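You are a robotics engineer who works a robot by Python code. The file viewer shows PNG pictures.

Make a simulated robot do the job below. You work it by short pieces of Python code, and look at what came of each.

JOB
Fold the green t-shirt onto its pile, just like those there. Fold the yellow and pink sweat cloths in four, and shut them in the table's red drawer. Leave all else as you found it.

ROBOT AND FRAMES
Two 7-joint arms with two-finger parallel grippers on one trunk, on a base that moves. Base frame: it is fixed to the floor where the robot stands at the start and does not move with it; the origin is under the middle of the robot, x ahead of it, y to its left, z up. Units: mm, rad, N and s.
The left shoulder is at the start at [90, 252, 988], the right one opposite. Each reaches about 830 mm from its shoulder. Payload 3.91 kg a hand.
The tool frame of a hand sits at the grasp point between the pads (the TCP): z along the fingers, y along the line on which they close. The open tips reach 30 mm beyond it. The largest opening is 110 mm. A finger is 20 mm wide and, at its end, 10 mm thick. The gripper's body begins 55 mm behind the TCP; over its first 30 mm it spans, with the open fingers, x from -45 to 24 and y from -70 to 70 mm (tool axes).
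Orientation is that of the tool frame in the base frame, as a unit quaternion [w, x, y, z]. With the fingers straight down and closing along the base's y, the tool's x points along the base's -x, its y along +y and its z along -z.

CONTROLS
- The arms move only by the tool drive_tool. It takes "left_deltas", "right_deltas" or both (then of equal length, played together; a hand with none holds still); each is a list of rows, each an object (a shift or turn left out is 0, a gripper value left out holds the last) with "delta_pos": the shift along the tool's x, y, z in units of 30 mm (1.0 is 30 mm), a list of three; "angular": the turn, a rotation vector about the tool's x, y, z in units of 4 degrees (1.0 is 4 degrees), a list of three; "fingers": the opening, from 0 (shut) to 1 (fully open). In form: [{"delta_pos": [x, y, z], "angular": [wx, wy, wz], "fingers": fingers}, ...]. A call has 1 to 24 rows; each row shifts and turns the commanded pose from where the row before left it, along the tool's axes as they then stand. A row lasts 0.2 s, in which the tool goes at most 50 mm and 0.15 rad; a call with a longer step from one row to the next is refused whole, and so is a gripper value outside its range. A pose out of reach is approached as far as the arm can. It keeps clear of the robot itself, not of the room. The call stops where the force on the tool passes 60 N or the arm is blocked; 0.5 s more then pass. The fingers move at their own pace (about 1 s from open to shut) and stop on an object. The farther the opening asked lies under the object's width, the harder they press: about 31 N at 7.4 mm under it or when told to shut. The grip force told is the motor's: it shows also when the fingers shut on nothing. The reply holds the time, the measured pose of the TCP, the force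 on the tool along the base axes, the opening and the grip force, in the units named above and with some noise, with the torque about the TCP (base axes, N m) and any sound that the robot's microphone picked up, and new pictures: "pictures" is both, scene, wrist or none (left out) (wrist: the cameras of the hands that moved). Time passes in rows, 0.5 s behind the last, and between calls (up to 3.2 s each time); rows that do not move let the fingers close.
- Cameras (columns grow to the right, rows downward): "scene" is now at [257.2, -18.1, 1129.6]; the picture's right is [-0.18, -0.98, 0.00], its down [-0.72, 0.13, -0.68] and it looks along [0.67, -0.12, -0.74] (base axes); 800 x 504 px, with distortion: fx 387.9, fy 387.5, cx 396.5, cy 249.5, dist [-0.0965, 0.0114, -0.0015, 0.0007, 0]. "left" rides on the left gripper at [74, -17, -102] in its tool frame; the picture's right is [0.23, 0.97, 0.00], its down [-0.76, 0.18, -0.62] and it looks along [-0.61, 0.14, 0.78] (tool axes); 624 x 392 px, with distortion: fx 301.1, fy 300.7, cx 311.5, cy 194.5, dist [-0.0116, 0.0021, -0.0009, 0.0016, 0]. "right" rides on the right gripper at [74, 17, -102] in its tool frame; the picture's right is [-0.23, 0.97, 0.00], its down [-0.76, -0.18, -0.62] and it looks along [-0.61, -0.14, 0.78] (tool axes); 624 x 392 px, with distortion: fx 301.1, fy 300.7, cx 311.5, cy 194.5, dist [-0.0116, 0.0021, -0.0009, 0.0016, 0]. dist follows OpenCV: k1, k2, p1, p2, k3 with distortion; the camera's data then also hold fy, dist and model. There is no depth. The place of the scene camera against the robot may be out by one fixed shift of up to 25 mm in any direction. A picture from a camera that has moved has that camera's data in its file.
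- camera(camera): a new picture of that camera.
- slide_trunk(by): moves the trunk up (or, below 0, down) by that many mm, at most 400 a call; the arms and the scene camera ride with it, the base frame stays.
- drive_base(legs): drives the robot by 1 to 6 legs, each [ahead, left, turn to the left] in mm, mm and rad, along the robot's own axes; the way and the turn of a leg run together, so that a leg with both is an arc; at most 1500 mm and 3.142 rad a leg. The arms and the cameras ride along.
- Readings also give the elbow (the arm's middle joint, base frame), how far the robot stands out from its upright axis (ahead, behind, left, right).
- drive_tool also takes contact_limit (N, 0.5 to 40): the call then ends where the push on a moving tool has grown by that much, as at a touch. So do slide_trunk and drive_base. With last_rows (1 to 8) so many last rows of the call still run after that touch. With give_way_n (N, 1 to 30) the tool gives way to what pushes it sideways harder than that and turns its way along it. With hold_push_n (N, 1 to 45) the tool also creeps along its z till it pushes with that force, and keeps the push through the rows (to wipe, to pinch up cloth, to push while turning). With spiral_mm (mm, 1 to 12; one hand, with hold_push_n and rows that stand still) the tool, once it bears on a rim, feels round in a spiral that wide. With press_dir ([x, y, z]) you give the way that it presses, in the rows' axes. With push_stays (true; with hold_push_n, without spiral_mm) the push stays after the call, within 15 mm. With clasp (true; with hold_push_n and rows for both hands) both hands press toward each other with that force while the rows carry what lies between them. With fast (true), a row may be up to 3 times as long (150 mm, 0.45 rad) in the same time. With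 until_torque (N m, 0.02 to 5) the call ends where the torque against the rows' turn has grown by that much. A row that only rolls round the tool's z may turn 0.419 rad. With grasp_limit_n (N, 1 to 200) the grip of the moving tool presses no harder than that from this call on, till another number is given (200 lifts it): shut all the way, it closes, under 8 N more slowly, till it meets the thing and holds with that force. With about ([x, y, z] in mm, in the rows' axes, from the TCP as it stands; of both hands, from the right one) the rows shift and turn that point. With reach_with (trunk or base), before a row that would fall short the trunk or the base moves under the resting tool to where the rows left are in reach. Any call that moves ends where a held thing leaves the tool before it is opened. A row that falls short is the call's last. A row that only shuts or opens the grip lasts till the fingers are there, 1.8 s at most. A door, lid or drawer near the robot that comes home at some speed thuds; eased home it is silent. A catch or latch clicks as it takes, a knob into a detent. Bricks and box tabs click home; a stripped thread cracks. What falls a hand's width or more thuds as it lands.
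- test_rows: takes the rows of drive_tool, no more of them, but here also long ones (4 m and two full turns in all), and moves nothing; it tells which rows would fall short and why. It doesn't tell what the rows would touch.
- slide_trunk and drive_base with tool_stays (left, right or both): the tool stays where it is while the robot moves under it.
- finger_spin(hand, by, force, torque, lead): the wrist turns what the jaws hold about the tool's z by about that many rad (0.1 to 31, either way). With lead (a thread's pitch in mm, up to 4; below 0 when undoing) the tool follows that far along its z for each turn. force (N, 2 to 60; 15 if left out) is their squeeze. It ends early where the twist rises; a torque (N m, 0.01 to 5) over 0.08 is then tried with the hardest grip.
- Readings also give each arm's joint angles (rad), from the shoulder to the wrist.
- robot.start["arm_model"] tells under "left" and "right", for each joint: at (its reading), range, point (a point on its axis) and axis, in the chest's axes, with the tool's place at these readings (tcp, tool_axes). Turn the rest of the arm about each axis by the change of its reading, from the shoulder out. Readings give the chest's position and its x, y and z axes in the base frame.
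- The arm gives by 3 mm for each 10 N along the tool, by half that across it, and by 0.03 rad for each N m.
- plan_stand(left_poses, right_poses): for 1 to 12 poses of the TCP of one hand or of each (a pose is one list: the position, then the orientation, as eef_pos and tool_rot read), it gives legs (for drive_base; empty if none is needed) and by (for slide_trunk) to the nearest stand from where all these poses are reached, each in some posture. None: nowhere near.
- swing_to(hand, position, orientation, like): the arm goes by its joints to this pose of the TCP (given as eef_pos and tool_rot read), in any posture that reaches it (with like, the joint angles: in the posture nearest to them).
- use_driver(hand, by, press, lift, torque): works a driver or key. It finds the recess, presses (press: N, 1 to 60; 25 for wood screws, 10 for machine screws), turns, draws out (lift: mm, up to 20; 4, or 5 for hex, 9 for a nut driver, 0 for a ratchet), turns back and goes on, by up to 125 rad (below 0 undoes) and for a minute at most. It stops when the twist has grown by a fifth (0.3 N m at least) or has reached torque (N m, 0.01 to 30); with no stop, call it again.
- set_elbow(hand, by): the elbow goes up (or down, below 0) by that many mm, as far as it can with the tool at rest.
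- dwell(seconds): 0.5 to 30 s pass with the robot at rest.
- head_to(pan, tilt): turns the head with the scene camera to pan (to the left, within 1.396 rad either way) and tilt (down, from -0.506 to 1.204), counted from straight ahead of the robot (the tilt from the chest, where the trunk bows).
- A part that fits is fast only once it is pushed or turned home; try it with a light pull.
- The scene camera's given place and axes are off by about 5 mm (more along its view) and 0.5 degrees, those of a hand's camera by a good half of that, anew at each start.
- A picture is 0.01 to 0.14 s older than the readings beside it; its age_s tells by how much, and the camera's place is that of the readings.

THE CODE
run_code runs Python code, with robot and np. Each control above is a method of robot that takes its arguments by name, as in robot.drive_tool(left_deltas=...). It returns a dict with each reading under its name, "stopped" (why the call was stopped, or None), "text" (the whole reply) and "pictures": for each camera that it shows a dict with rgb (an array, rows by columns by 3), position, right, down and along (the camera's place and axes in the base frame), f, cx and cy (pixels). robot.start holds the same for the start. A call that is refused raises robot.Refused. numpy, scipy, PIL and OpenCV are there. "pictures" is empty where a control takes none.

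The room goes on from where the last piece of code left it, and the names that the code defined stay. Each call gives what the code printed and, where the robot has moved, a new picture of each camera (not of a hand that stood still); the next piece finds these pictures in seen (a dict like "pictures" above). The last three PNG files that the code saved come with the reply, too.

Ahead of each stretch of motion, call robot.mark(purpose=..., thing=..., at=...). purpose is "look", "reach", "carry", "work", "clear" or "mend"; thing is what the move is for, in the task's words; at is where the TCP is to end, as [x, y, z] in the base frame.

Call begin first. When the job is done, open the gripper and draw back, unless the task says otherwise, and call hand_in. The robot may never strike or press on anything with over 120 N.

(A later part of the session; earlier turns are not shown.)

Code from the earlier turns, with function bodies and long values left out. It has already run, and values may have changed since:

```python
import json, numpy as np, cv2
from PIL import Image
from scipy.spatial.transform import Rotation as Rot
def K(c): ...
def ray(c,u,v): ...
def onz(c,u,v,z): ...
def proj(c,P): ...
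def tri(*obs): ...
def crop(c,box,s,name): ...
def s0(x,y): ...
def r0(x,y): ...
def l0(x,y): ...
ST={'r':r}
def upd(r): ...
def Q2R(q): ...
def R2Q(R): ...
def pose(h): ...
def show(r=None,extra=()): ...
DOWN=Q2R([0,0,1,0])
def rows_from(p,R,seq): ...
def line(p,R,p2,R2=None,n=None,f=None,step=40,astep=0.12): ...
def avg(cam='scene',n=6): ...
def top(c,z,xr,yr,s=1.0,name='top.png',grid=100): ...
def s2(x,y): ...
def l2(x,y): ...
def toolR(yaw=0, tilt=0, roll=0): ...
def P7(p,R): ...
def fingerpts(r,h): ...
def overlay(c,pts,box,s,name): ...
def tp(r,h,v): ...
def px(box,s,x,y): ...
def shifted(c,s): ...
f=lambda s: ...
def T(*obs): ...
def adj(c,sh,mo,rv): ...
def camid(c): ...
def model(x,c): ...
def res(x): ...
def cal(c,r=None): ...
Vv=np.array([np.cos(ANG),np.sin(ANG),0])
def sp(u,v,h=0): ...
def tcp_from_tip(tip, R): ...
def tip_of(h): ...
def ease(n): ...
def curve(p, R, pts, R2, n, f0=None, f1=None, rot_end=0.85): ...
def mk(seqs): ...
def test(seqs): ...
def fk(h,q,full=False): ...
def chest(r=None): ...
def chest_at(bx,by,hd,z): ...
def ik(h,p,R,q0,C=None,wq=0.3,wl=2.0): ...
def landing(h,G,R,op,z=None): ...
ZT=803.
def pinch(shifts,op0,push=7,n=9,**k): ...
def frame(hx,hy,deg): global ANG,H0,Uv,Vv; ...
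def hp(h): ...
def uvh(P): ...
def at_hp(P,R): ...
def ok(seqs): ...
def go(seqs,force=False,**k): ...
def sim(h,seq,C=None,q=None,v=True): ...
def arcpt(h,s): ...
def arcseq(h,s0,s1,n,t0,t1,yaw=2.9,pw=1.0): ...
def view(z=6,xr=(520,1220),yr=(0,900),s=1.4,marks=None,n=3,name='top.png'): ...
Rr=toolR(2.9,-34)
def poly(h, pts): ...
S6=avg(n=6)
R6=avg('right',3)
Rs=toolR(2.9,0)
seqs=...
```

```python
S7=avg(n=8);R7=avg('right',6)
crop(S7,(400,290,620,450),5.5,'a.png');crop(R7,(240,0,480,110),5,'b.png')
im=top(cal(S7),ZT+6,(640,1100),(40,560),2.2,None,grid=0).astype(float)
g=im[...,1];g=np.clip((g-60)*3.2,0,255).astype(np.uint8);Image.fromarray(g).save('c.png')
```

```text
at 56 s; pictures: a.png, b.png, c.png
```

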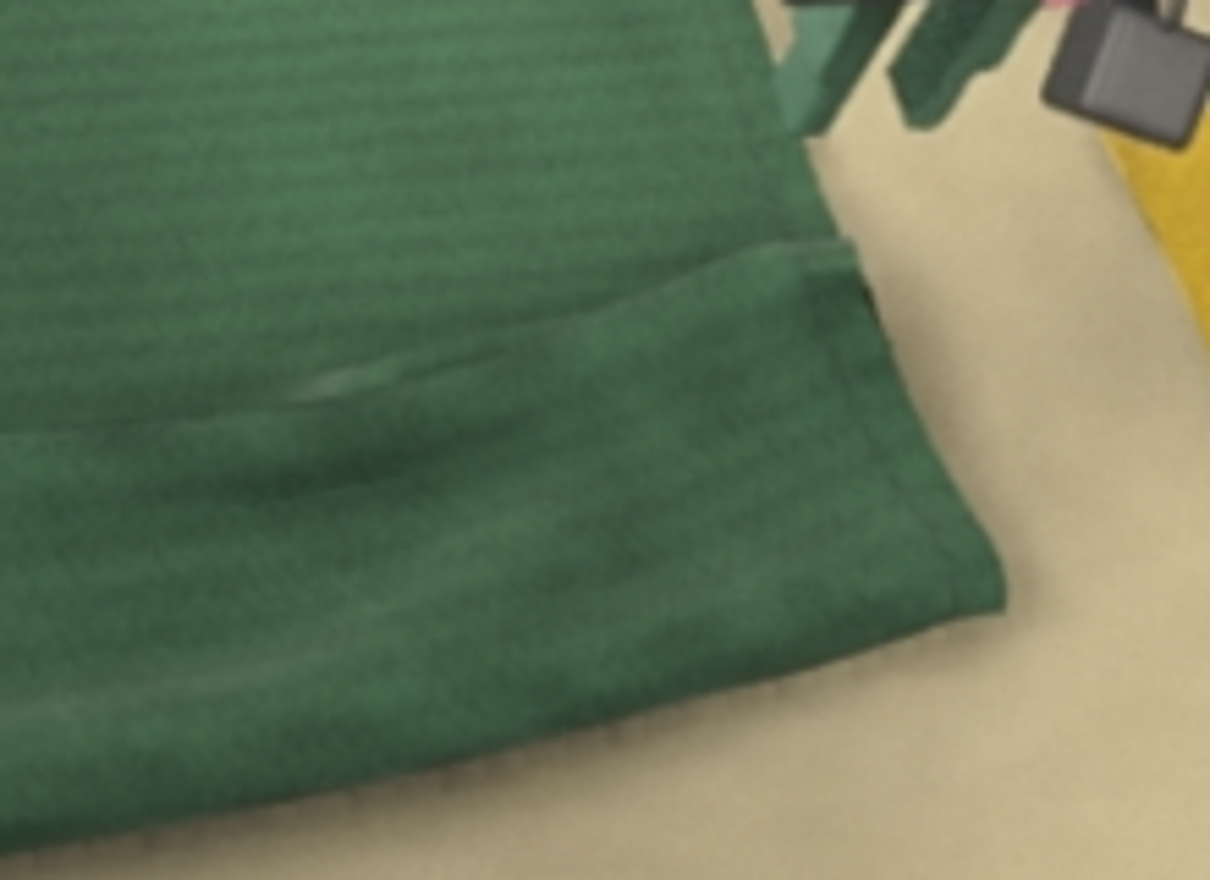

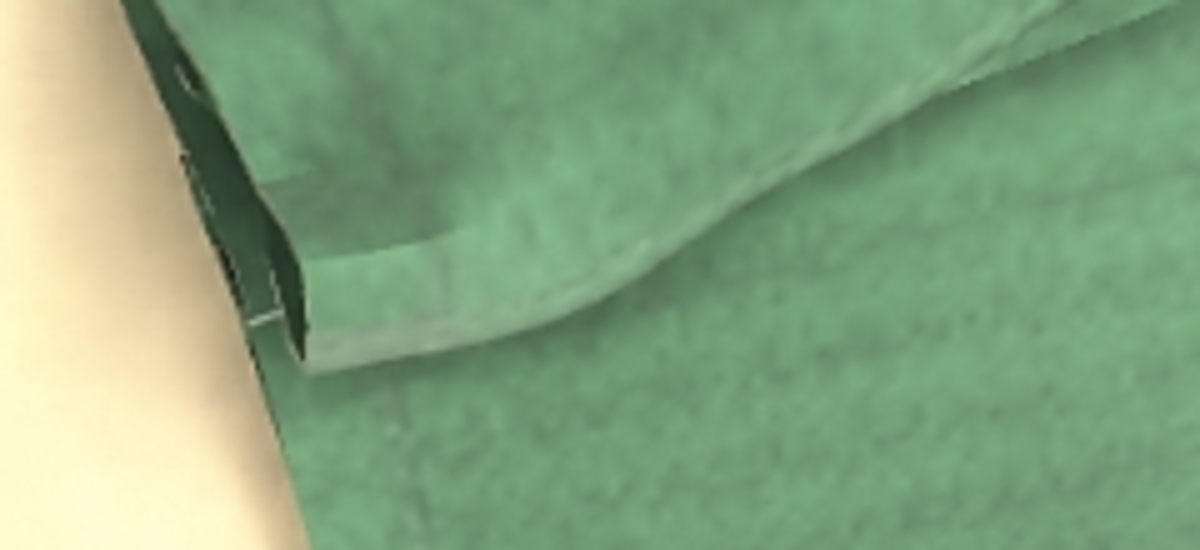

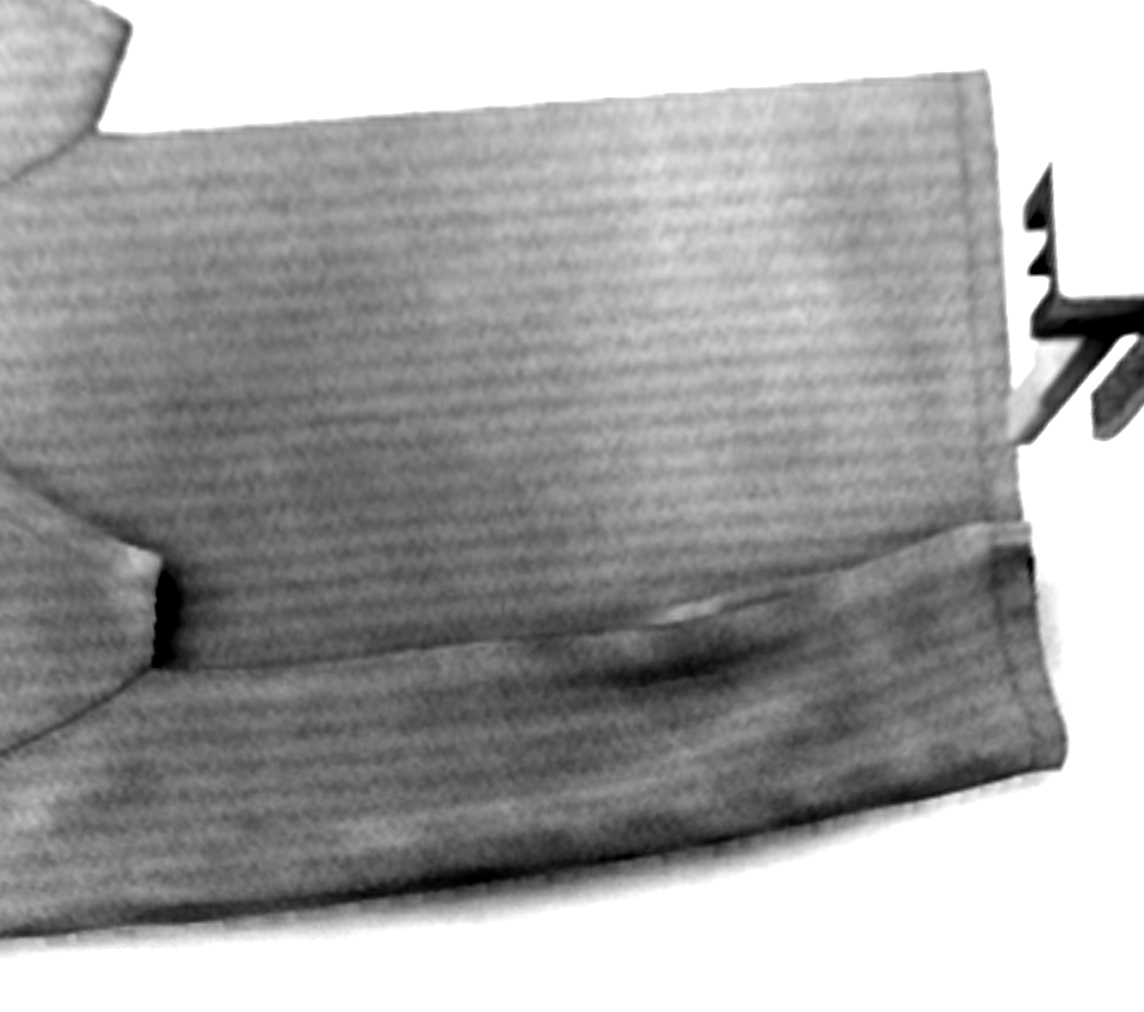

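```python
robot.mark(purpose="mend", thing="green t-shirt, draw the near fold straight at the hem", at=sp(45,-115,35).round().tolist())
Rm=toolR(11,0)
p,R=pose('right');e=at_hp(sp(42,-56,16),Rm)
r=go({'right':curve(p,R,[e+[10,0,45],e],Rm,6,0.2,0.45)})
p,R=pose('right')
r=go({'right':line(p,R,at_hp(sp(42,-56,0),Rm),Rm,n=5)},contact_limit=2.5);print(uvh(hp('right')),r['right_contact_force'])
h0=uvh(hp('right'))[2]
r=go({'right':poly('right',[(sp(45,-117,h0),toolR(4,0),0.45,8)])},hold_push_n=2.5);print(uvh(hp('right')),r['right_contact_force'])
r=go({'right':poly('right',[(sp(45,-117,25),toolR(4,0),0.45,2),(sp(20,-60,90),toolR(4,0),0.4,3)])})
c=view(marks=[sp(-20,-136),sp(720,-136),sp(-20,136),sp(720,136)])
```

```text
STOPPED stopped in row 5 (right hand): the force on the tool changed by as much as was asked; the commanded pose now lies on the row's line, as far along as the tool got
[ 42.00400028 -55.540198     4.50006003] [0.4, -0.4, 1.9]
[  44.64325436 -117.21349739    3.50030025] [0.9, 0.1, 1.7]
at 63 s; pictures: scene, right, top.png
```

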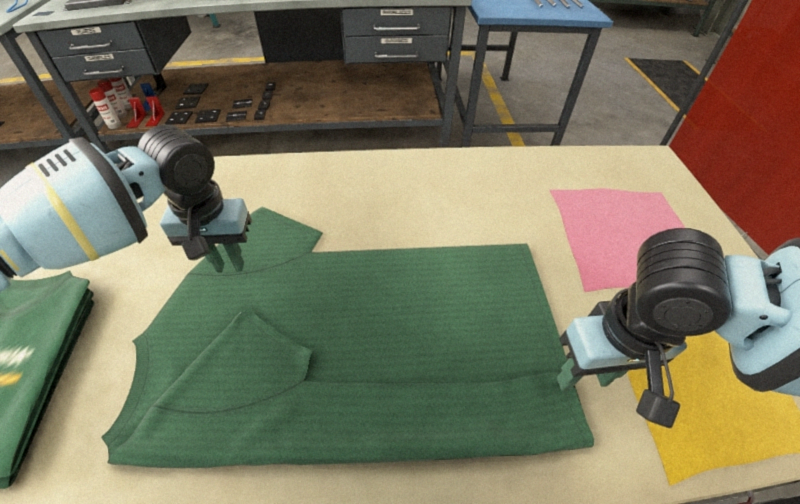

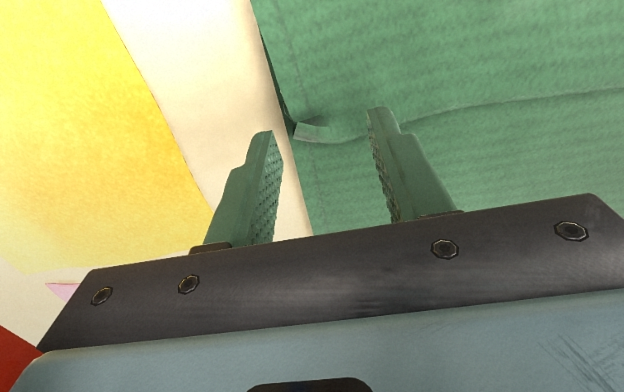

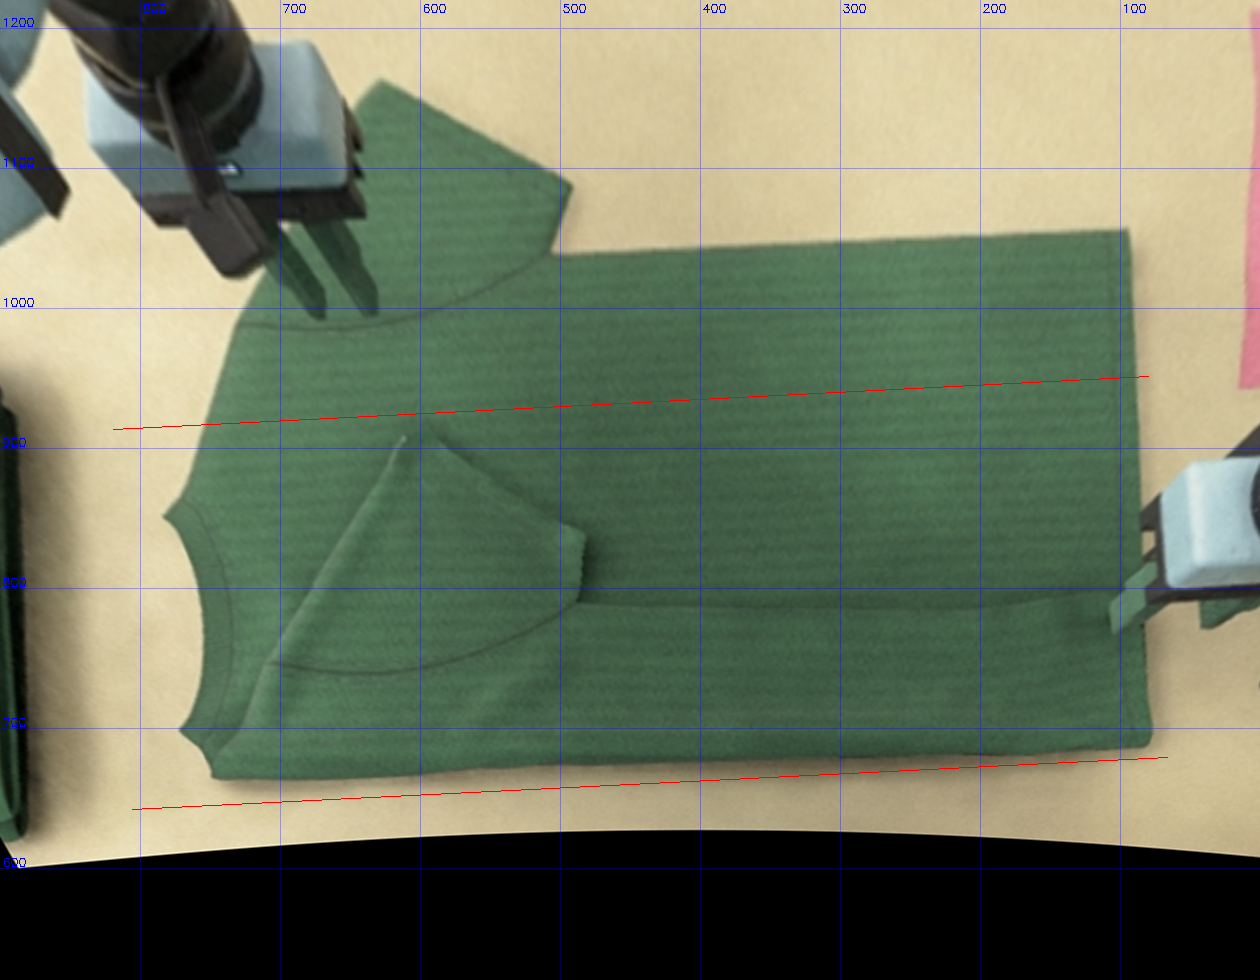

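```python
frame(687,78,2.0)
def sideR(yaw,roll,tilt):
    # vertical tool rolled by `roll` about the vertical, then leaned so that the fingers point towards heading `yaw` by `tilt`
    return Rot.from_euler('z',yaw,degrees=True)*Rot.from_euler('y',-tilt,degrees=True)*Rot.from_euler('z',roll,degrees=True)*DOWN
ROLL={'left':-90,'right':90}
G={'left':(531,470),'right':(22,349)}
C1=chest_at(490,361,-0.023,1138);C2=chest_at(330,361,-0.023,1138)
for rl in (1,-1):
  for h in G:
    q=np.array(ST['r'][h+'_joint angles']);ro=ROLL[h]*rl
    s=[(at_hp(sp(*G[h],60),sideR(2,ro*k,0)),sideR(2,ro*k,0),0) for k in(0.3,0.6,1)]+[(at_hp(sp(*G[h],0),sideR(2,ro,0)),sideR(2,ro,0),0)]
    s+=[(at_hp(sp(G[h][0],264,150 if h=='left' else 55),sideR(2,ro,10)),sideR(2,ro,10),0)]
    q=sim(h,s,C1,q)
    e=sp(G[h][0],88 if h=='left' else 214,30)
    q=sim(h,s[-1:]+[(at_hp(e,sideR(2,ro,45)),sideR(2,ro,45),0),(at_hp(e+[-45,0,45],sideR(2,ro,40)),sideR(2,ro,40),0)],C2,q)
print(robot.plan_stand(left_poses=[P7(at_hp(sp(*G['left'],0),sideR(2,-90,0)),sideR(2,-90,0))],right_poses=[P7(at_hp(sp(*G['right'],0),sideR(2,90,0)),sideR(2,90,0))])['text'])
```

```text
left [(0, 0.38, np.float64(0.99)), (0, 0.4, np.float64(0.99)), (0, 0.42, np.float64(0.99)), (0, 0.53, np.float64(0.92)), (0, 0.33, np.float64(2.19))] [ 1.86  1.05 -1.3   2.19  1.46 -1.68 -0.4 ] [ 745.  881. 1115.]
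left [(0, 0.39, np.float64(1.51)), (0, 0.0, np.float64(2.51)), (51, 0.0, np.float64(2.51))] [ 1.6   1.15 -1.58  2.51  0.55 -1.43 -0.06] [ 546.  900. 1070.]
right [(0, 0.31, np.float64(1.54)), (0, 0.34, np.float64(1.54)), (0, 0.38, np.float64(1.54)), (0, 0.49, np.float64(1.5)), (0, 0.44, np.float64(2.07))] [ 1.67  0.94 -1.37  2.07  1.23 -1.52 -0.52] [ 741. -149. 1069.]
right [(0, 0.55, np.float64(1.35)), (0, 0.5, np.float64(2.01)), (0, 0.32, np.float64(2.19))] [ 1.49  1.   -1.29  2.19  0.66 -1.3  -0.41] [ 554. -162. 1043.]
left [(0, 0.36, np.float64(0.99)), (0, 0.36, np.float64(0.99)), (0, 0.35, np.float64(0.99)), (0, 0.46, np.float64(0.92)), (0, 0.26, np.float64(2.19))] [ 1.73  1.02 -1.14  2.19  1.42 -1.75  2.73] [ 748.  877. 1094.]
left [(0, 0.33, np.float64(1.51)), (0, 0.0, np.float64(2.51)), (51, 0.0, np.float64(2.51))] [ 1.14  1.1  -1.08  2.51  0.52 -1.54  2.9 ] [ 522.  894. 1011.]
right [(0, 0.28, np.float64(1.54)), (0, 0.28, np.float64(1.55)), (0, 0.28, np.float64(1.55)), (0, 0.4, np.float64(1.5)), (0, 0.39, np.float64(2.07))] [ 1.51  0.92 -1.19  2.07  1.18 -1.62  2.58] [ 737. -144. 1040.]
right [(0, 0.47, np.float64(1.35)), (0, 0.36, np.float64(2.01)), (0, 0.32, np.float64(2.19))] [ 1.31  0.96 -1.07  2.19  0.63 -1.37  2.64] [ 546. -154. 1010.]
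legs: [[150.0, -150.0, 0.0]]
by: -100.0
at 63 s; pictures: scene
```

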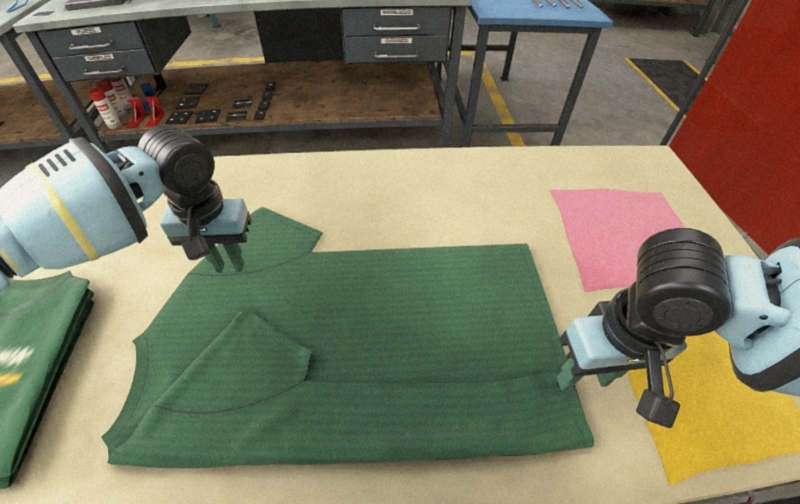

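```python
robot.mark(purpose="reach", thing="green t-shirt, far sleeve and hem corner", at=sp(*G['left'],55).round().tolist())
r=upd(robot.slide_trunk(by=-100,tool_stays='both'));show()
r=upd(robot.drive_base(legs=[[68,0,0]]));show()
OP=36
seqs={}
for h in G:
    p,R=pose(h);R2=sideR(2,ROLL[h],0);e=at_hp(sp(*G[h],25),R2)
    seqs[h]=curve(p,R,[e+[-10,0,50],e],R2,13,ST['r'][h+'_opening']/110,OP/110,rot_end=0.92)
r=go(seqs);show()
a=overlay(seen['left'] if False else robot.camera(camera='left')['pictures']['left'],landing('left',sp(*G['left'],3),sideR(2,-90,0),OP),(100,0,540,220),2.5,None)
b=overlay(robot.camera(camera='right')['pictures']['right'],landing('right',sp(*G['right'],3),sideR(2,90,0),OP),(100,0,540,220),2.5,None)
Image.fromarray(np.vstack([a,b])).save('a.png')
```

```text
t 65.0 stopped: None
left [956.7, 621.0, 894.6] [0.001, -0.025, 1.0, -0.001] F [0.2, 0.1, 0.2] open 22.2 grip 0.1 elb [731.1, 827.0, 1040.0] q [1.676, 0.792, -1.145, 1.686, 1.319, -1.74, 0.885]
right [752.7, 109.7, 922.7] [0.001, -0.034, 0.999, 0.002] F [0.1, -0.2, -0.2] open 43.0 grip 0.1 elb [640.9, -170.1, 1043.0] q [1.536, 1.058, -1.03, 2.449, 1.466, -1.803, 1.223]
base [417.5, 362.6, -0.023] chest [464.9, 362.3, 1132.1] [0.8829, -0.0172, -0.4693] trunk [-386.0, 128.0] out [590.0, 300.0, 550.0, 600.0]
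t 66.4 stopped: None
left [1024.3, 618.2, 893.3] [0.0, -0.024, 1.0, -0.001] F [0.4, 0.2, 0.0] open 22.2 grip 0.0 elb [797.8, 824.9, 1039.1] q [1.674, 0.792, -1.145, 1.686, 1.319, -1.74, 0.885]
right [819.1, 107.5, 922.4] [0.001, -0.032, 0.999, 0.002] F [0.0, -0.1, 0.1] open 43.0 grip 0.1 elb [706.1, -173.0, 1043.0] q [1.536, 1.058, -1.03, 2.449, 1.468, -1.805, 1.223]
base [484.3, 360.2, -0.023] chest [531.9, 360.9, 1132.3] [0.8824, -0.0191, -0.4701] trunk [-387.0, 127.0] out [590.0, 300.0, 550.0, 600.0]
t 69.4 stopped: None
left [1137.7, 625.5, 858.8] [-0.002, 0.695, 0.719, 0.001] F [0.0, 0.3, 0.3] open 37.2 grip 0.1 elb [853.2, 744.0, 1053.1] q [1.798, 0.511, -1.283, 1.014, 1.295, -1.585, -1.047]
right [1034.2, 112.6, 858.6] [0.001, 0.72, -0.694, 0.001] F [-0.1, -0.1, -0.1] open 37.1 grip 0.1 elb [799.1, -85.0, 1028.9] q [1.672, 0.682, -1.22, 1.564, 1.271, -1.667, -0.815]
base [484.6, 360.2, -0.023] chest [531.0, 360.7, 1132.9] [0.8833, -0.0191, -0.4684] trunk [-387.0, 127.0] out [710.0, 300.0, 460.0, 520.0]
at 69 s; pictures: scene, right, left, a.png
```

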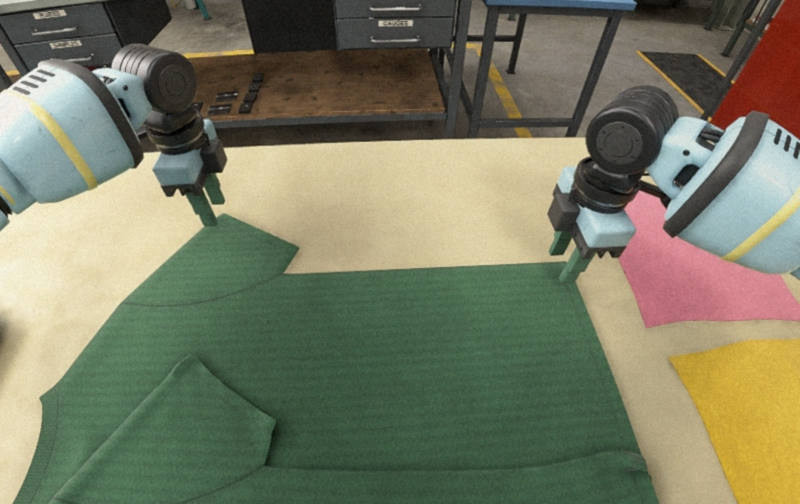

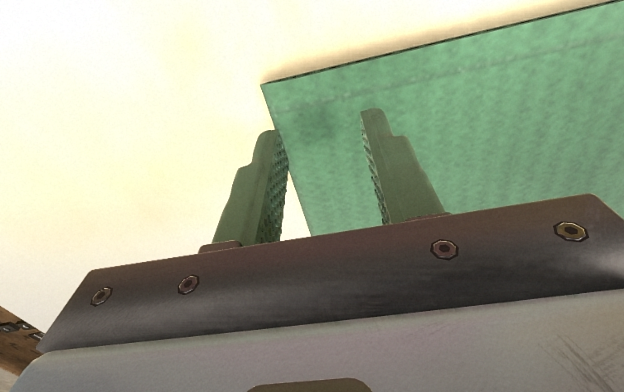

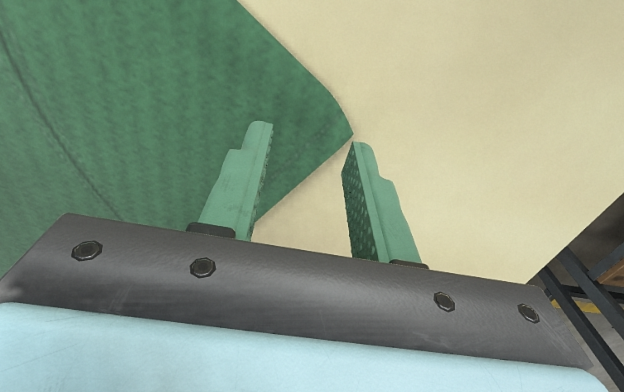

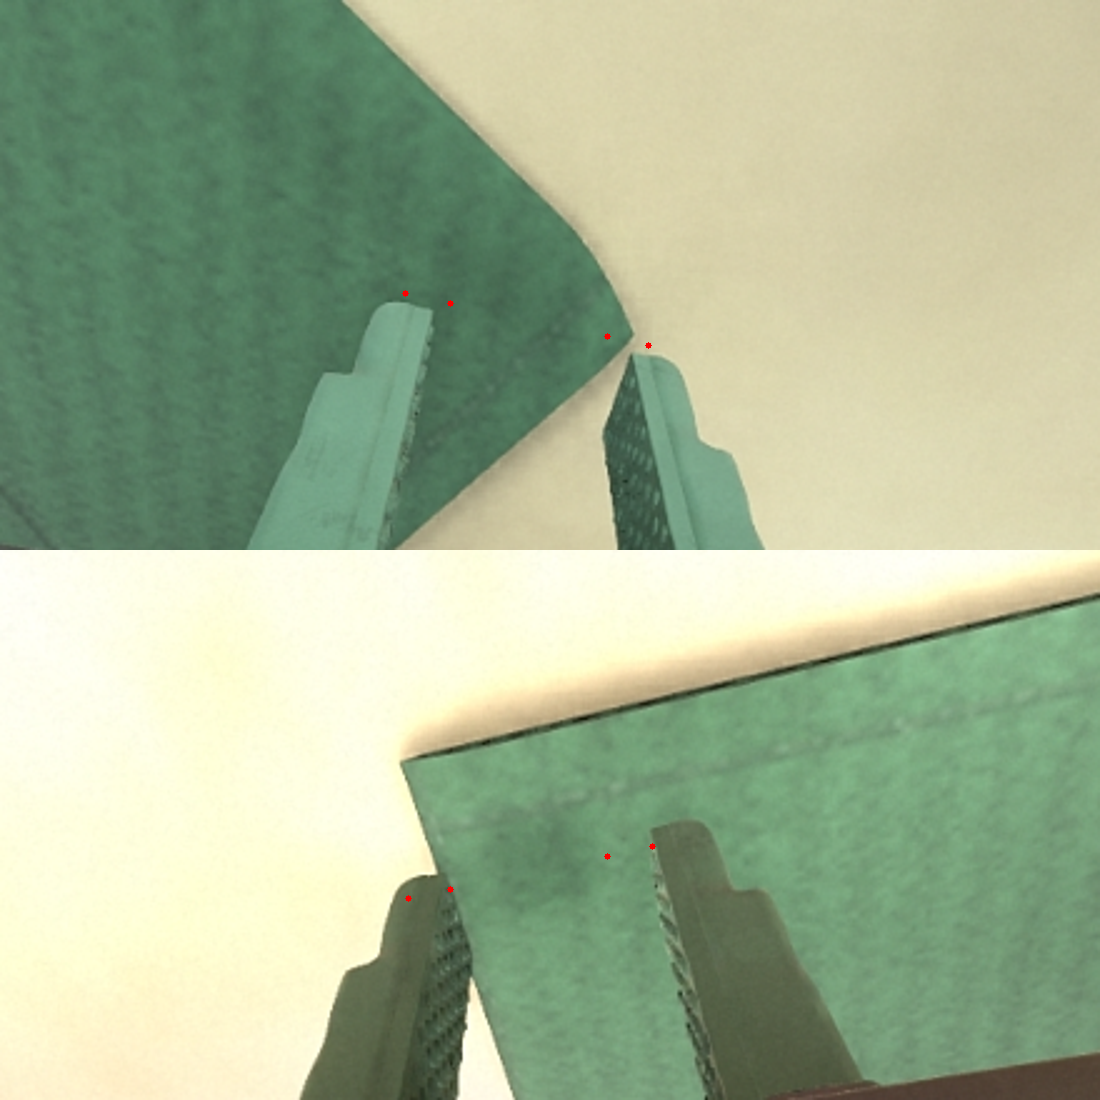

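```python
G={'left':(531,469),'right':(19,345)}
def touch(targets,push=6):
    seqs={}
    for h,(P,R2) in targets.items():
        p,R=pose(h);e=at_hp(P,R2)
        seqs[h]=line(p,R,e+[0,0,8],R2,n=3)+line(e+[0,0,8],R2,e+[0,0,-3],R2,n=4)
    r=upd(robot.drive_tool(**mk(seqs),contact_limit=3))
    dn=R2.inv().apply([0,0,-1]).tolist()
    r=upd(robot.drive_tool(**{h+'_deltas':[{}]*4 for h in targets},hold_push_n=push,press_dir=dn))
    print({h:(uvh(hp(h)).round(1),r[h+'_contact_force']) for h in targets})
    return r
robot.mark(purpose="reach", thing="green t-shirt, far sleeve and hem corner", at=sp(*G['left'],32).round().tolist())
r=touch({h:(sp(*G[h],1),sideR(2,ROLL[h],0)) for h in G})
assert min(r[h+'_contact_force'][2] for h in G)>3
robot.mark(purpose="work", thing="green t-shirt, pinch far sleeve and hem corner", at=sp(531,453,32).round().tolist())
r=pinch({h:-Vv*16 for h in G},37,push=6,n=7);show()
```

```text
{'left': (array([530.6, 468.7,   0.7]), [0.2, 0.3, 6.0]), 'right': (array([ 19. , 344.7,   2. ]), [0.8, 0.0, 6.1])}
t 74.5 stopped: None
left [1121.4, 623.7, 833.7] [0.003, 0.695, 0.719, 0.001] F [0.9, 0.7, 7.1] open 5.2 grip 6.4 elb [843.1, 757.0, 1037.0] q [1.735, 0.555, -1.276, 1.11, 1.274, -1.55, -1.0]
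right [1015.8, 108.6, 835.0] [-0.002, 0.719, -0.695, -0.001] F [1.6, -0.2, 7.5] open 5.5 grip 6.8 elb [785.1, -97.0, 1016.9] q [1.609, 0.724, -1.22, 1.63, 1.244, -1.623, -0.789]
base [484.6, 360.2, -0.023] chest [530.4, 360.7, 1133.0] [0.8836, -0.0192, -0.4679] trunk [-388.0, 127.0] out [690.0, 300.0, 480.0, 530.0]
at 75 s; pictures: scene, right, left
```

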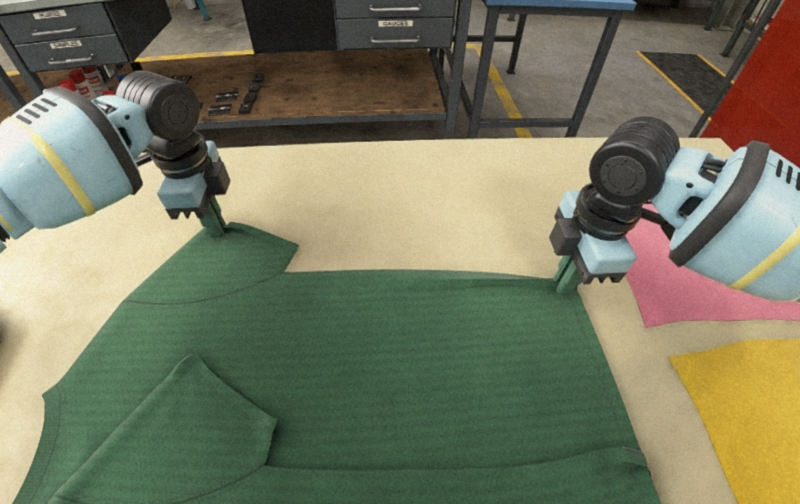

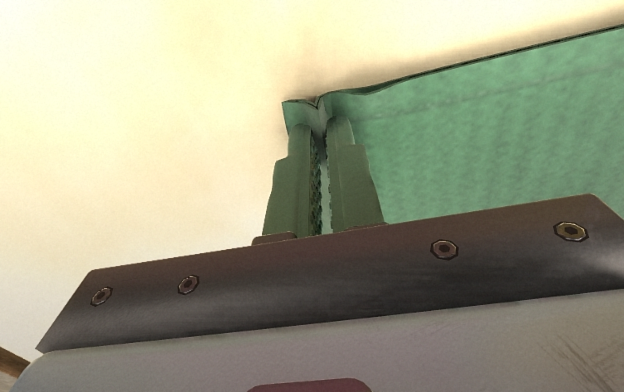

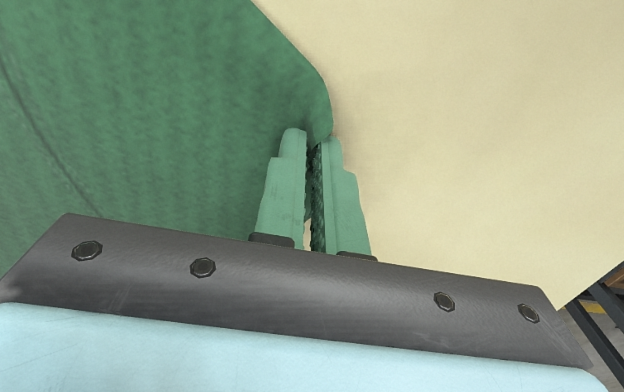

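```python
A={h:uvh(hp(h)) for h in G};print(A)
END={'left':np.array([A['left'][0]+4,93,30]),'right':np.array([A['right'][0]-2,215,27])}
HT={'left':130,'right':36}
def arcpt(h,s):
    a,b=A[h],END[h];k=0.8*(1-np.cos(np.pi*s))/2+0.2*s
    return sp(*(a+(b-a)*k+np.array([0,0,HT[h]*np.sin(np.pi*s)])))
def arc2(h,s0,s1,n,t0,t1,yaw):
    out=[]
    for e in ease(n):
        s=s0+(s1-s0)*e;R=sideR(yaw,ROLL[h],t0+(t1-t0)*e);out.append((at_hp(arcpt(h,s),R),R,0.0))
    return out
robot.mark(purpose="work", thing="green t-shirt, fold the far side in", at=at_hp(arcpt('left',1),sideR(2,-90,45)).round().tolist())
r=go({h:arc2(h,0,0.5,11,0,15,2) for h in G});show()
assert r['left_opening']>1.5 and r['right_opening']>1.5
r=upd(robot.drive_base(legs=[[-205,0,0]],tool_stays='both'));show()
Sa=r['pictures']['scene'];Image.fromarray(Sa['rgb']).save('a.png')
r=go({h:arc2(h,0.5,1,11,15,45,2) for h in G});show()
MK=[sp(-20,0),sp(720,0),sp(-20,264),sp(720,264)]
c=view(marks=MK)
```

```text
{'left': array([530.11935051, 453.34818668,   0.7006    ]), 'right': array([ 19.23290291, 329.71233084,   2.0003    ])}
t 77.2 stopped: None
left [933.5, 618.9, 974.6] [0.092, 0.688, 0.714, 0.093] F [0.1, 0.2, -0.2] open 5.1 grip 5.9 elb [746.0, 883.0, 1083.1] q [1.777, 1.049, -1.121, 2.246, 1.342, -1.717, -0.393]
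right [949.9, 105.5, 879.4] [-0.092, 0.712, -0.69, 0.093] F [-0.4, 0.5, -1.3] open 5.2 grip 6.8 elb [732.0, -151.9, 1030.0] q [1.559, 0.955, -1.173, 2.133, 1.093, -1.574, -0.536]
base [484.6, 360.2, -0.023] chest [531.3, 360.5, 1132.7] [0.883, -0.0192, -0.469] trunk [-388.0, 127.0] out [510.0, 300.0, 600.0, 580.0]
t 81.9 stopped: None
left [942.0, 622.8, 974.1] [0.092, 0.687, 0.715, 0.092] F [0.2, -0.1, -0.1] open 5.1 grip 5.9 elb [642.1, 787.9, 1087.0] q [1.888, 0.637, -1.18, 1.356, 1.203, -1.621, -0.871]
right [961.3, 109.0, 879.1] [-0.093, 0.714, -0.687, 0.092] F [-0.9, 0.4, -1.1] open 5.1 grip 5.9 elb [638.2, -33.1, 1042.3] q [1.745, 0.522, -1.18, 1.176, 1.098, -1.447, -1.04]
base [284.7, 366.4, -0.022] chest [336.2, 365.5, 1133.3] [0.8836, -0.0145, -0.4681] trunk [-388.0, 126.0] out [720.0, 300.0, 510.0, 470.0]
t 84.7 stopped: None
left [740.0, 614.5, 854.8] [0.267, 0.641, 0.665, 0.274] F [-0.1, -0.2, 0.3] open 4.9 grip 5.9 elb [501.0, 899.1, 1016.9] q [1.358, 1.105, -1.351, 2.419, 0.284, -1.375, -0.131]
right [879.1, 102.0, 850.6] [-0.275, 0.665, -0.642, 0.265] F [-1.6, 0.3, -2.7] open 4.9 grip 5.8 elb [537.0, -131.0, 995.0] q [1.41, 0.888, -1.176, 1.904, 0.508, -1.112, -0.532]
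base [284.6, 366.4, -0.022] chest [335.7, 365.4, 1134.3] [0.8843, -0.0145, -0.4666] trunk [-388.0, 126.0] out [620.0, 300.0, 600.0, 570.0]
at 85 s; pictures: scene, right, left, a.png, top.png
```

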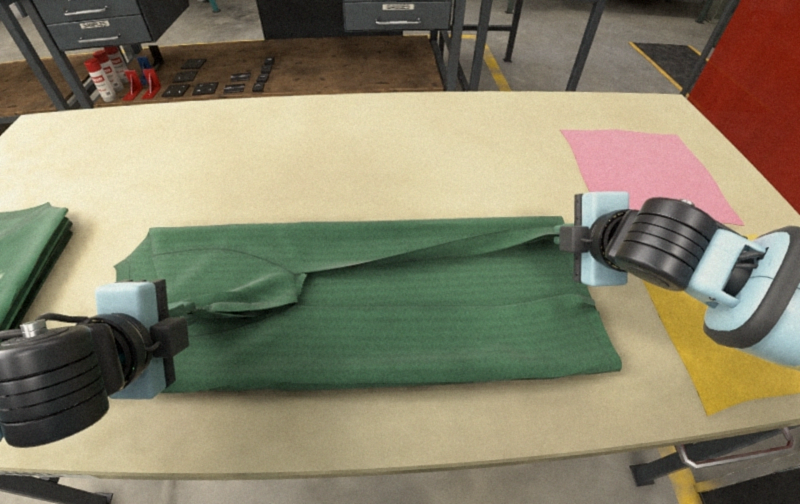

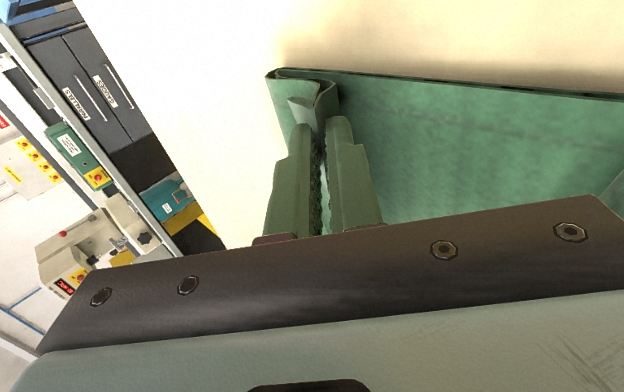

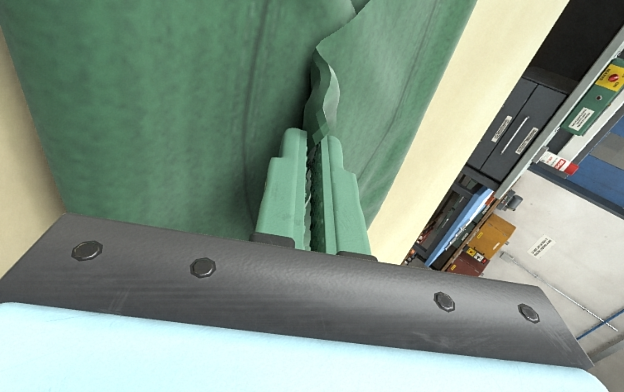

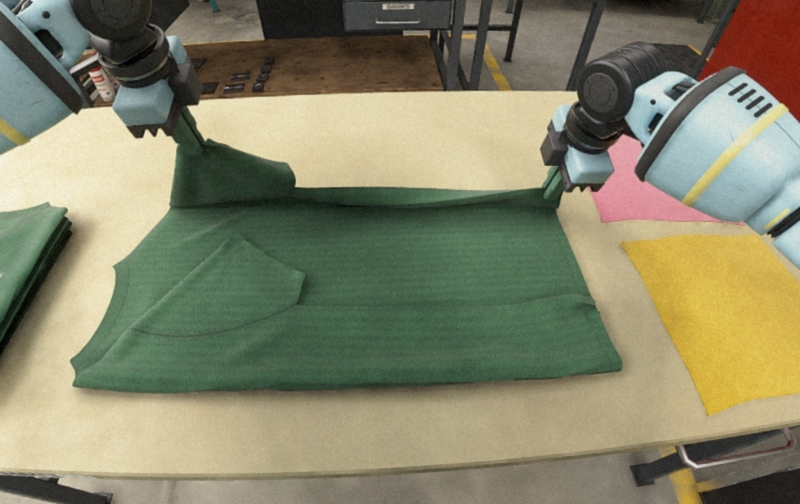

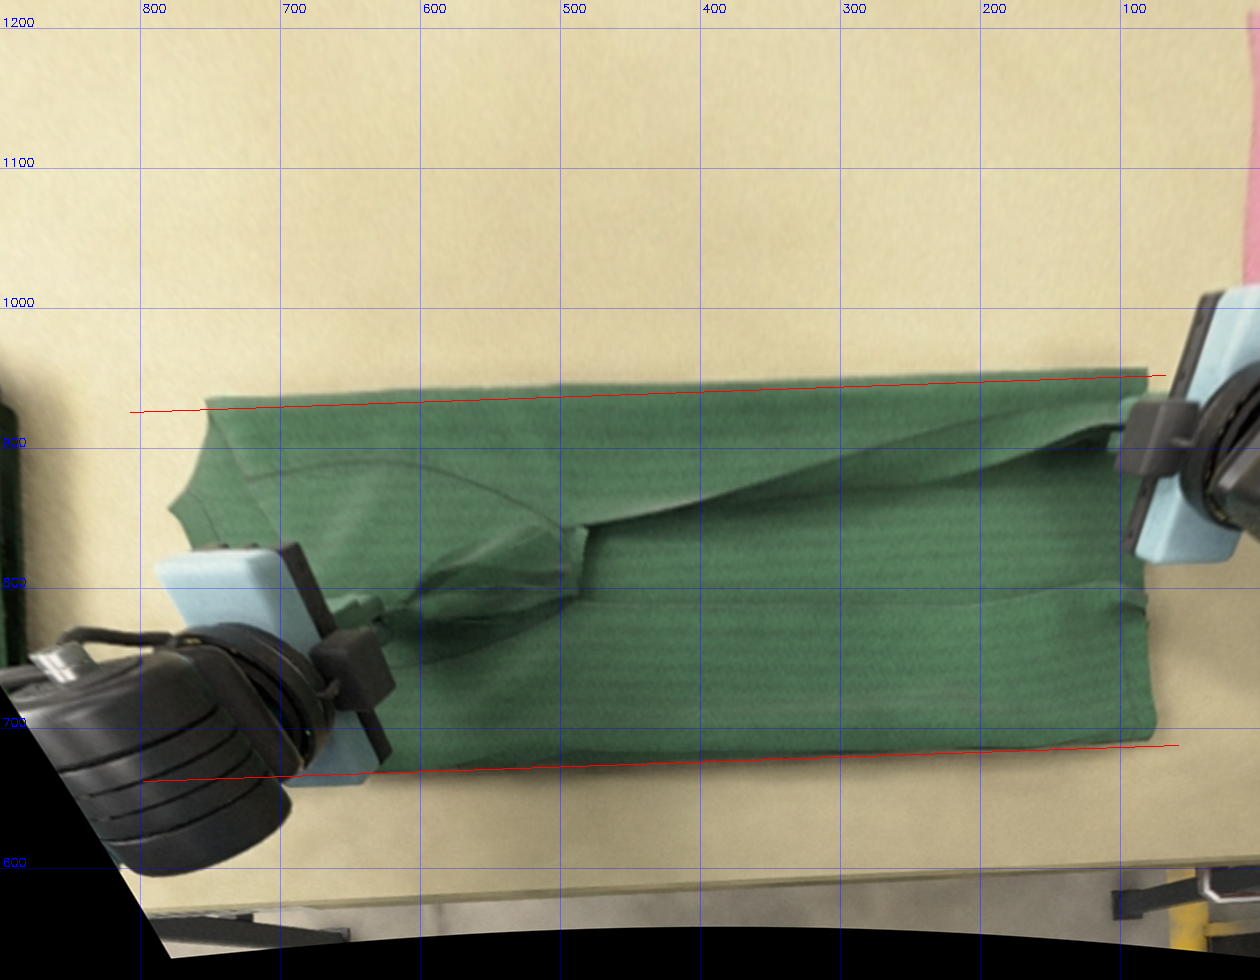

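```python
robot.mark(purpose="clear", thing="green t-shirt, let go of the far flap", at=sp(535,40,120).round().tolist())
RL=lambda t:sideR(2,-90,t);RR=lambda t:sideR(2,90,t)
seqs={'left':poly('left',[(sp(535,90,30),RL(45),0,2),(sp(535,88,32),RL(45),0.27,3),(sp(535,55,48),RL(33),0.27,4),(sp(535,45,95),RL(18),0.3,3)]),
      'right':poly('right',[(sp(17,203,27),RR(47),0,2),(sp(17,201,29),RR(47),0.27,3),(sp(17,160,45),RR(42),0.27,4),(sp(5,130,100),RR(25),0.3,3)])}
r=go(seqs);show()
c=view(marks=MK)
```

```text
t 88.5 stopped: None
left [703.7, 613.4, 926.7] [0.107, 0.686, 0.711, 0.111] F [0.0, 0.0, 0.0] open 33.0 grip 0.0 elb [532.9, 894.9, 1061.0] q [1.649, 1.08, -1.173, 2.402, 1.164, -1.649, -0.281]
right [805.2, 87.5, 931.1] [-0.155, 0.703, -0.678, 0.15] F [-1.0, 0.2, -1.4] open 33.0 grip 0.1 elb [537.0, -153.0, 1048.9] q [1.623, 0.99, -1.103, 2.075, 1.056, -1.511, -0.634]
base [284.6, 366.4, -0.022] chest [335.9, 365.7, 1132.5] [0.883, -0.0144, -0.4691] trunk [-388.0, 126.0] out [560.0, 300.0, 600.0, 590.0]
at 88 s; pictures: scene, right, left, top.png
```

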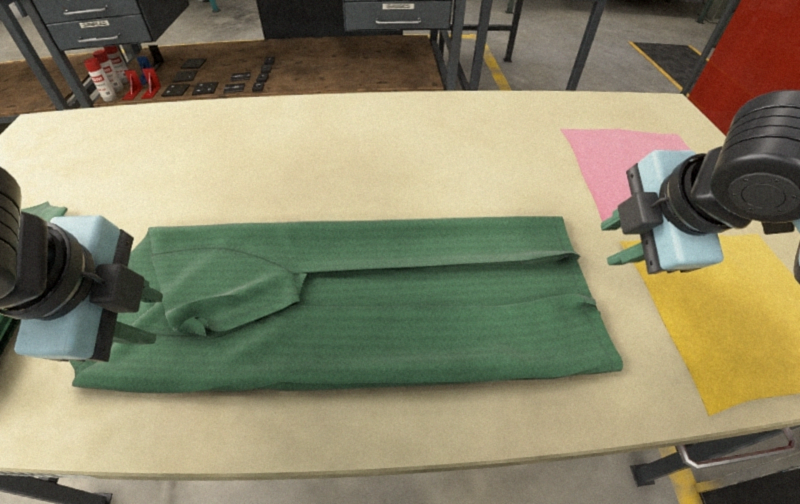

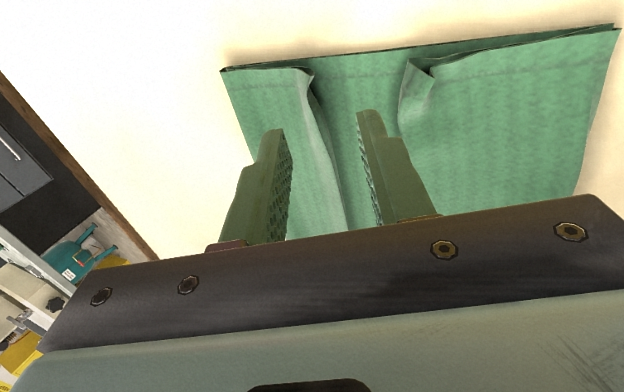

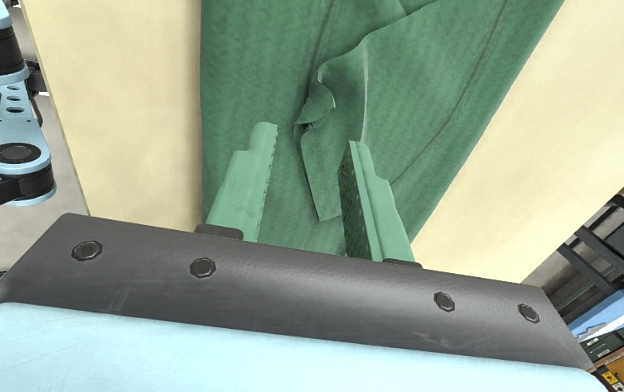

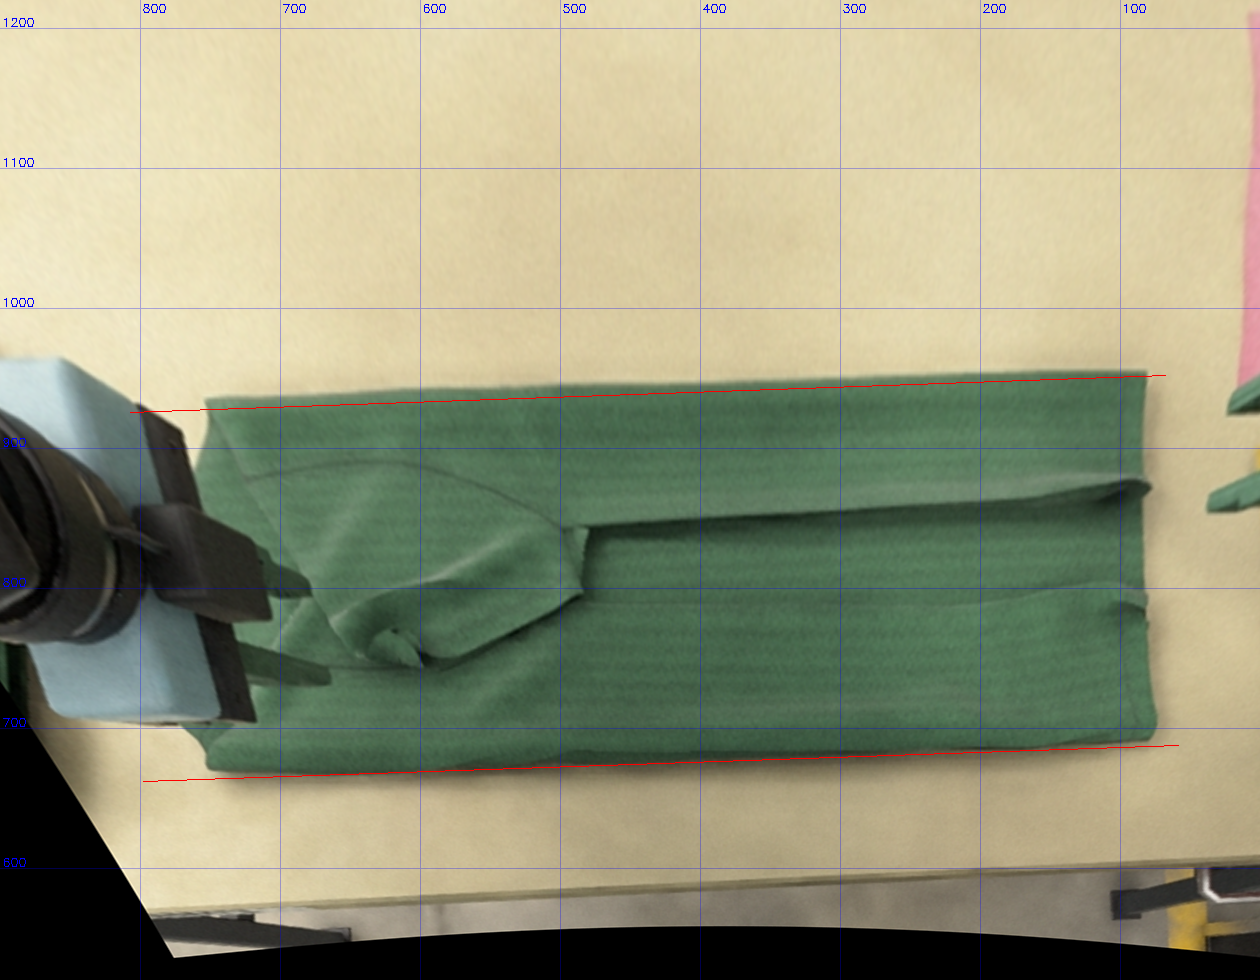

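```python
def chest_at(bx,by,hd,z):
    px_=np.interp(z,[760,1000,1133,1238,1270],[95,71.4,47,7,-8]);pit=np.interp(z,[760,1000,1133,1238,1270],[0.85,0.635,0.487,0.242,0.12])
    Rz=Rot.from_euler('z',hd); return np.array([bx,by,z])+Rz.apply([px_,0,0]),(Rz*Rot.from_euler('y',pit)).as_matrix()
def segd(a,b,c,d):
    t=np.linspace(0,1,12)[:,None];P=a+(b-a)*t;Q=c+(d-c)*t
    return np.linalg.norm(P[:,None]-Q[None],axis=2).min()
def links(h,q,C):
    c,M=C;P,A_,pts=fk(h,q,True);w=[c+M@p for p in pts];return w[1],w[3],w[5],c+M@P
def sim2(steps,q=None):
    q=q or {h:np.array(ST['r'][h+'_joint angles']) for h in('left','right')}
    for name,C,T_ in steps:
        s=name;L={}
        for h in T_:
            P,R=T_[h];q[h],ep,er,mg,el=ik(h,at_hp(P,R),R,q[h],C,wq=1.5,wl=1.0);L[h]=links(h,q[h],C)
            head=C[0]+C[1]@np.array([40,0,190.])
            s+=f' | {h[0]} err{ep:.0f} mg{mg:.2f} q{q[h].round(1)} elbz{el[2]:.0f} head{min(segd(L[h][1],L[h][2],head,head),segd(L[h][2],L[h][3],head,head)):.0f}'
        if len(L)==2: s+=' | arms %.0f'%min(segd(L['left'][i],L['left'][i+1],L['right'][j],L['right'][j+1]) for i in(1,2) for j in(1,2))
        print(s)
    return q
frame(692,75,1.8)
def HR(t): return sideR(91.8,-90,t)   # closing along the strip; t<0 points the fingers back towards the hem
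def both(u,h,t): return {'left':(sp(u,230,h),HR(t)),'right':(sp(u,32,h),HR(t))}
print(R2Q(HR(0)))
for hd,bx,by in((-0.5,400,320),(-0.35,400,270)):
    Ca=chest_at(bx,by,hd,1238);Cb=chest_at(bx-10,by+325,hd,1238)
    sim2([('pre',Ca,both(26,40,0)),('pinch',Ca,both(26,0,0)),('up',Ca,both(170,215,-5)),('ride',Cb,both(495,215,-5)),('down',Cb,both(570,110,-25)),('rel',Cb,both(630,35,-42)),('out',Cb,both(680,80,-25))])
```

```text
[0.0, -0.015707317311820734, 0.9998766324816606, 0.0]
pre | l err0 mg0.46 q[ 1.3  0.1 -1.2  1.   1.  -1.5  1.3] elbz1087 head482 | r err0 mg0.31 q[ 1.2  0.3 -1.3  1.8  1.  -1.7  0.8] elbz1041 head459 | arms 188
pinch | l err0 mg0.49 q[ 1.3  0.1 -1.2  0.9  1.  -1.5  1.3] elbz1076 head480 | r err0 mg0.42 q[ 1.1  0.3 -1.4  1.7  0.9 -1.6  0.8] elbz1035 head485 | arms 186
up | l err0 mg0.25 q[ 1.5  0.7 -1.1  1.8  1.4 -1.8  1.5] elbz1160 head469 | r err0 mg0.13 q[ 1.6 -0.1 -1.4  1.8  1.4 -1.9  1.3] elbz1174 head294 | arms 196
ride | l err0 mg0.30 q[ 1.6  0.7 -1.2  1.8  1.4 -1.7  1.5] elbz1174 head468 | r err0 mg0.25 q[ 1.7 -0.1 -1.5  1.8  1.5 -1.8  1.3] elbz1207 head292 | arms 197
down | l err0 mg0.53 q[ 1.2  1.1 -1.2  2.   1.4 -1.1  1.3] elbz1144 head543 | r err18 mg0.00 q[ 1.4 -0.4 -1.6  1.4  1.  -2.   1.3] elbz1109 head352 | arms 204
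rel | l err0 mg0.65 q[ 0.9  1.3 -1.2  1.9  1.8 -0.5  0.7] elbz1143 head616 | r err88 mg0.00 q[ 1.1 -0.4 -1.7  1.3  0.6 -2.   1.2] elbz1033 head411 | arms 235
out | l err0 mg0.50 q[ 1.   1.4 -1.1  2.   1.5 -0.9  1.1] elbz1180 head587 | r err90 mg0.00 q[ 1.1 -0.4 -1.6  1.5  0.7 -2.   1.2] elbz1036 head381 | arms 243
pre | l err0 mg0.46 q[ 1.3  0.1 -1.2  1.   1.  -1.5  1.2] elbz1086 head470 | r err0 mg0.27 q[ 1.1  0.4 -1.3  1.9  0.9 -1.7  1. ] elbz1029 head444 | arms 182
pinch | l err0 mg0.43 q[ 1.3  0.  -1.3  0.9  1.  -1.5  1.2] elbz1076 head469 | r err0 mg0.38 q[ 1.1  0.4 -1.4  1.8  0.9 -1.6  1. ] elbz1025 head475 | arms 179
up | l err0 mg0.25 q[ 1.5  0.6 -1.2  1.7  1.4 -1.8  1.4] elbz1161 head464 | r err0 mg0.11 q[ 1.6 -0.1 -1.4  1.8  1.4 -1.9  1.4] elbz1170 head291 | arms 192
ride | l err0 mg0.30 q[ 1.6  0.6 -1.2  1.7  1.4 -1.7  1.4] elbz1175 head463 | r err0 mg0.23 q[ 1.7 -0.1 -1.5  1.8  1.5 -1.8  1.5] elbz1204 head289 | arms 193
down | l err0 mg0.63 q[ 1.2  1.  -1.2  1.9  1.4 -1.1  1.2] elbz1133 head548 | r err23 mg0.00 q[ 1.4 -0.4 -1.6  1.4  1.1 -2.   1.4] elbz1110 head355 | arms 198
rel | l err0 mg0.78 q[ 0.9  1.2 -1.1  1.7  1.8 -0.7  0.5] elbz1114 head619 | r err100 mg0.00 q[ 1.1 -0.4 -1.7  1.3  0.8 -2.   1.3] elbz1044 head406 | arms 238
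out | l err0 mg0.63 q[ 1.   1.3 -1.1  1.9  1.5 -1.   0.9] elbz1152 head595 | r err100 mg0.00 q[ 1.2 -0.4 -1.6  1.4  0.8 -2.   1.4] elbz1054 head379 | arms 242
at 88 s; pictures: none, as the robot has not moved
```

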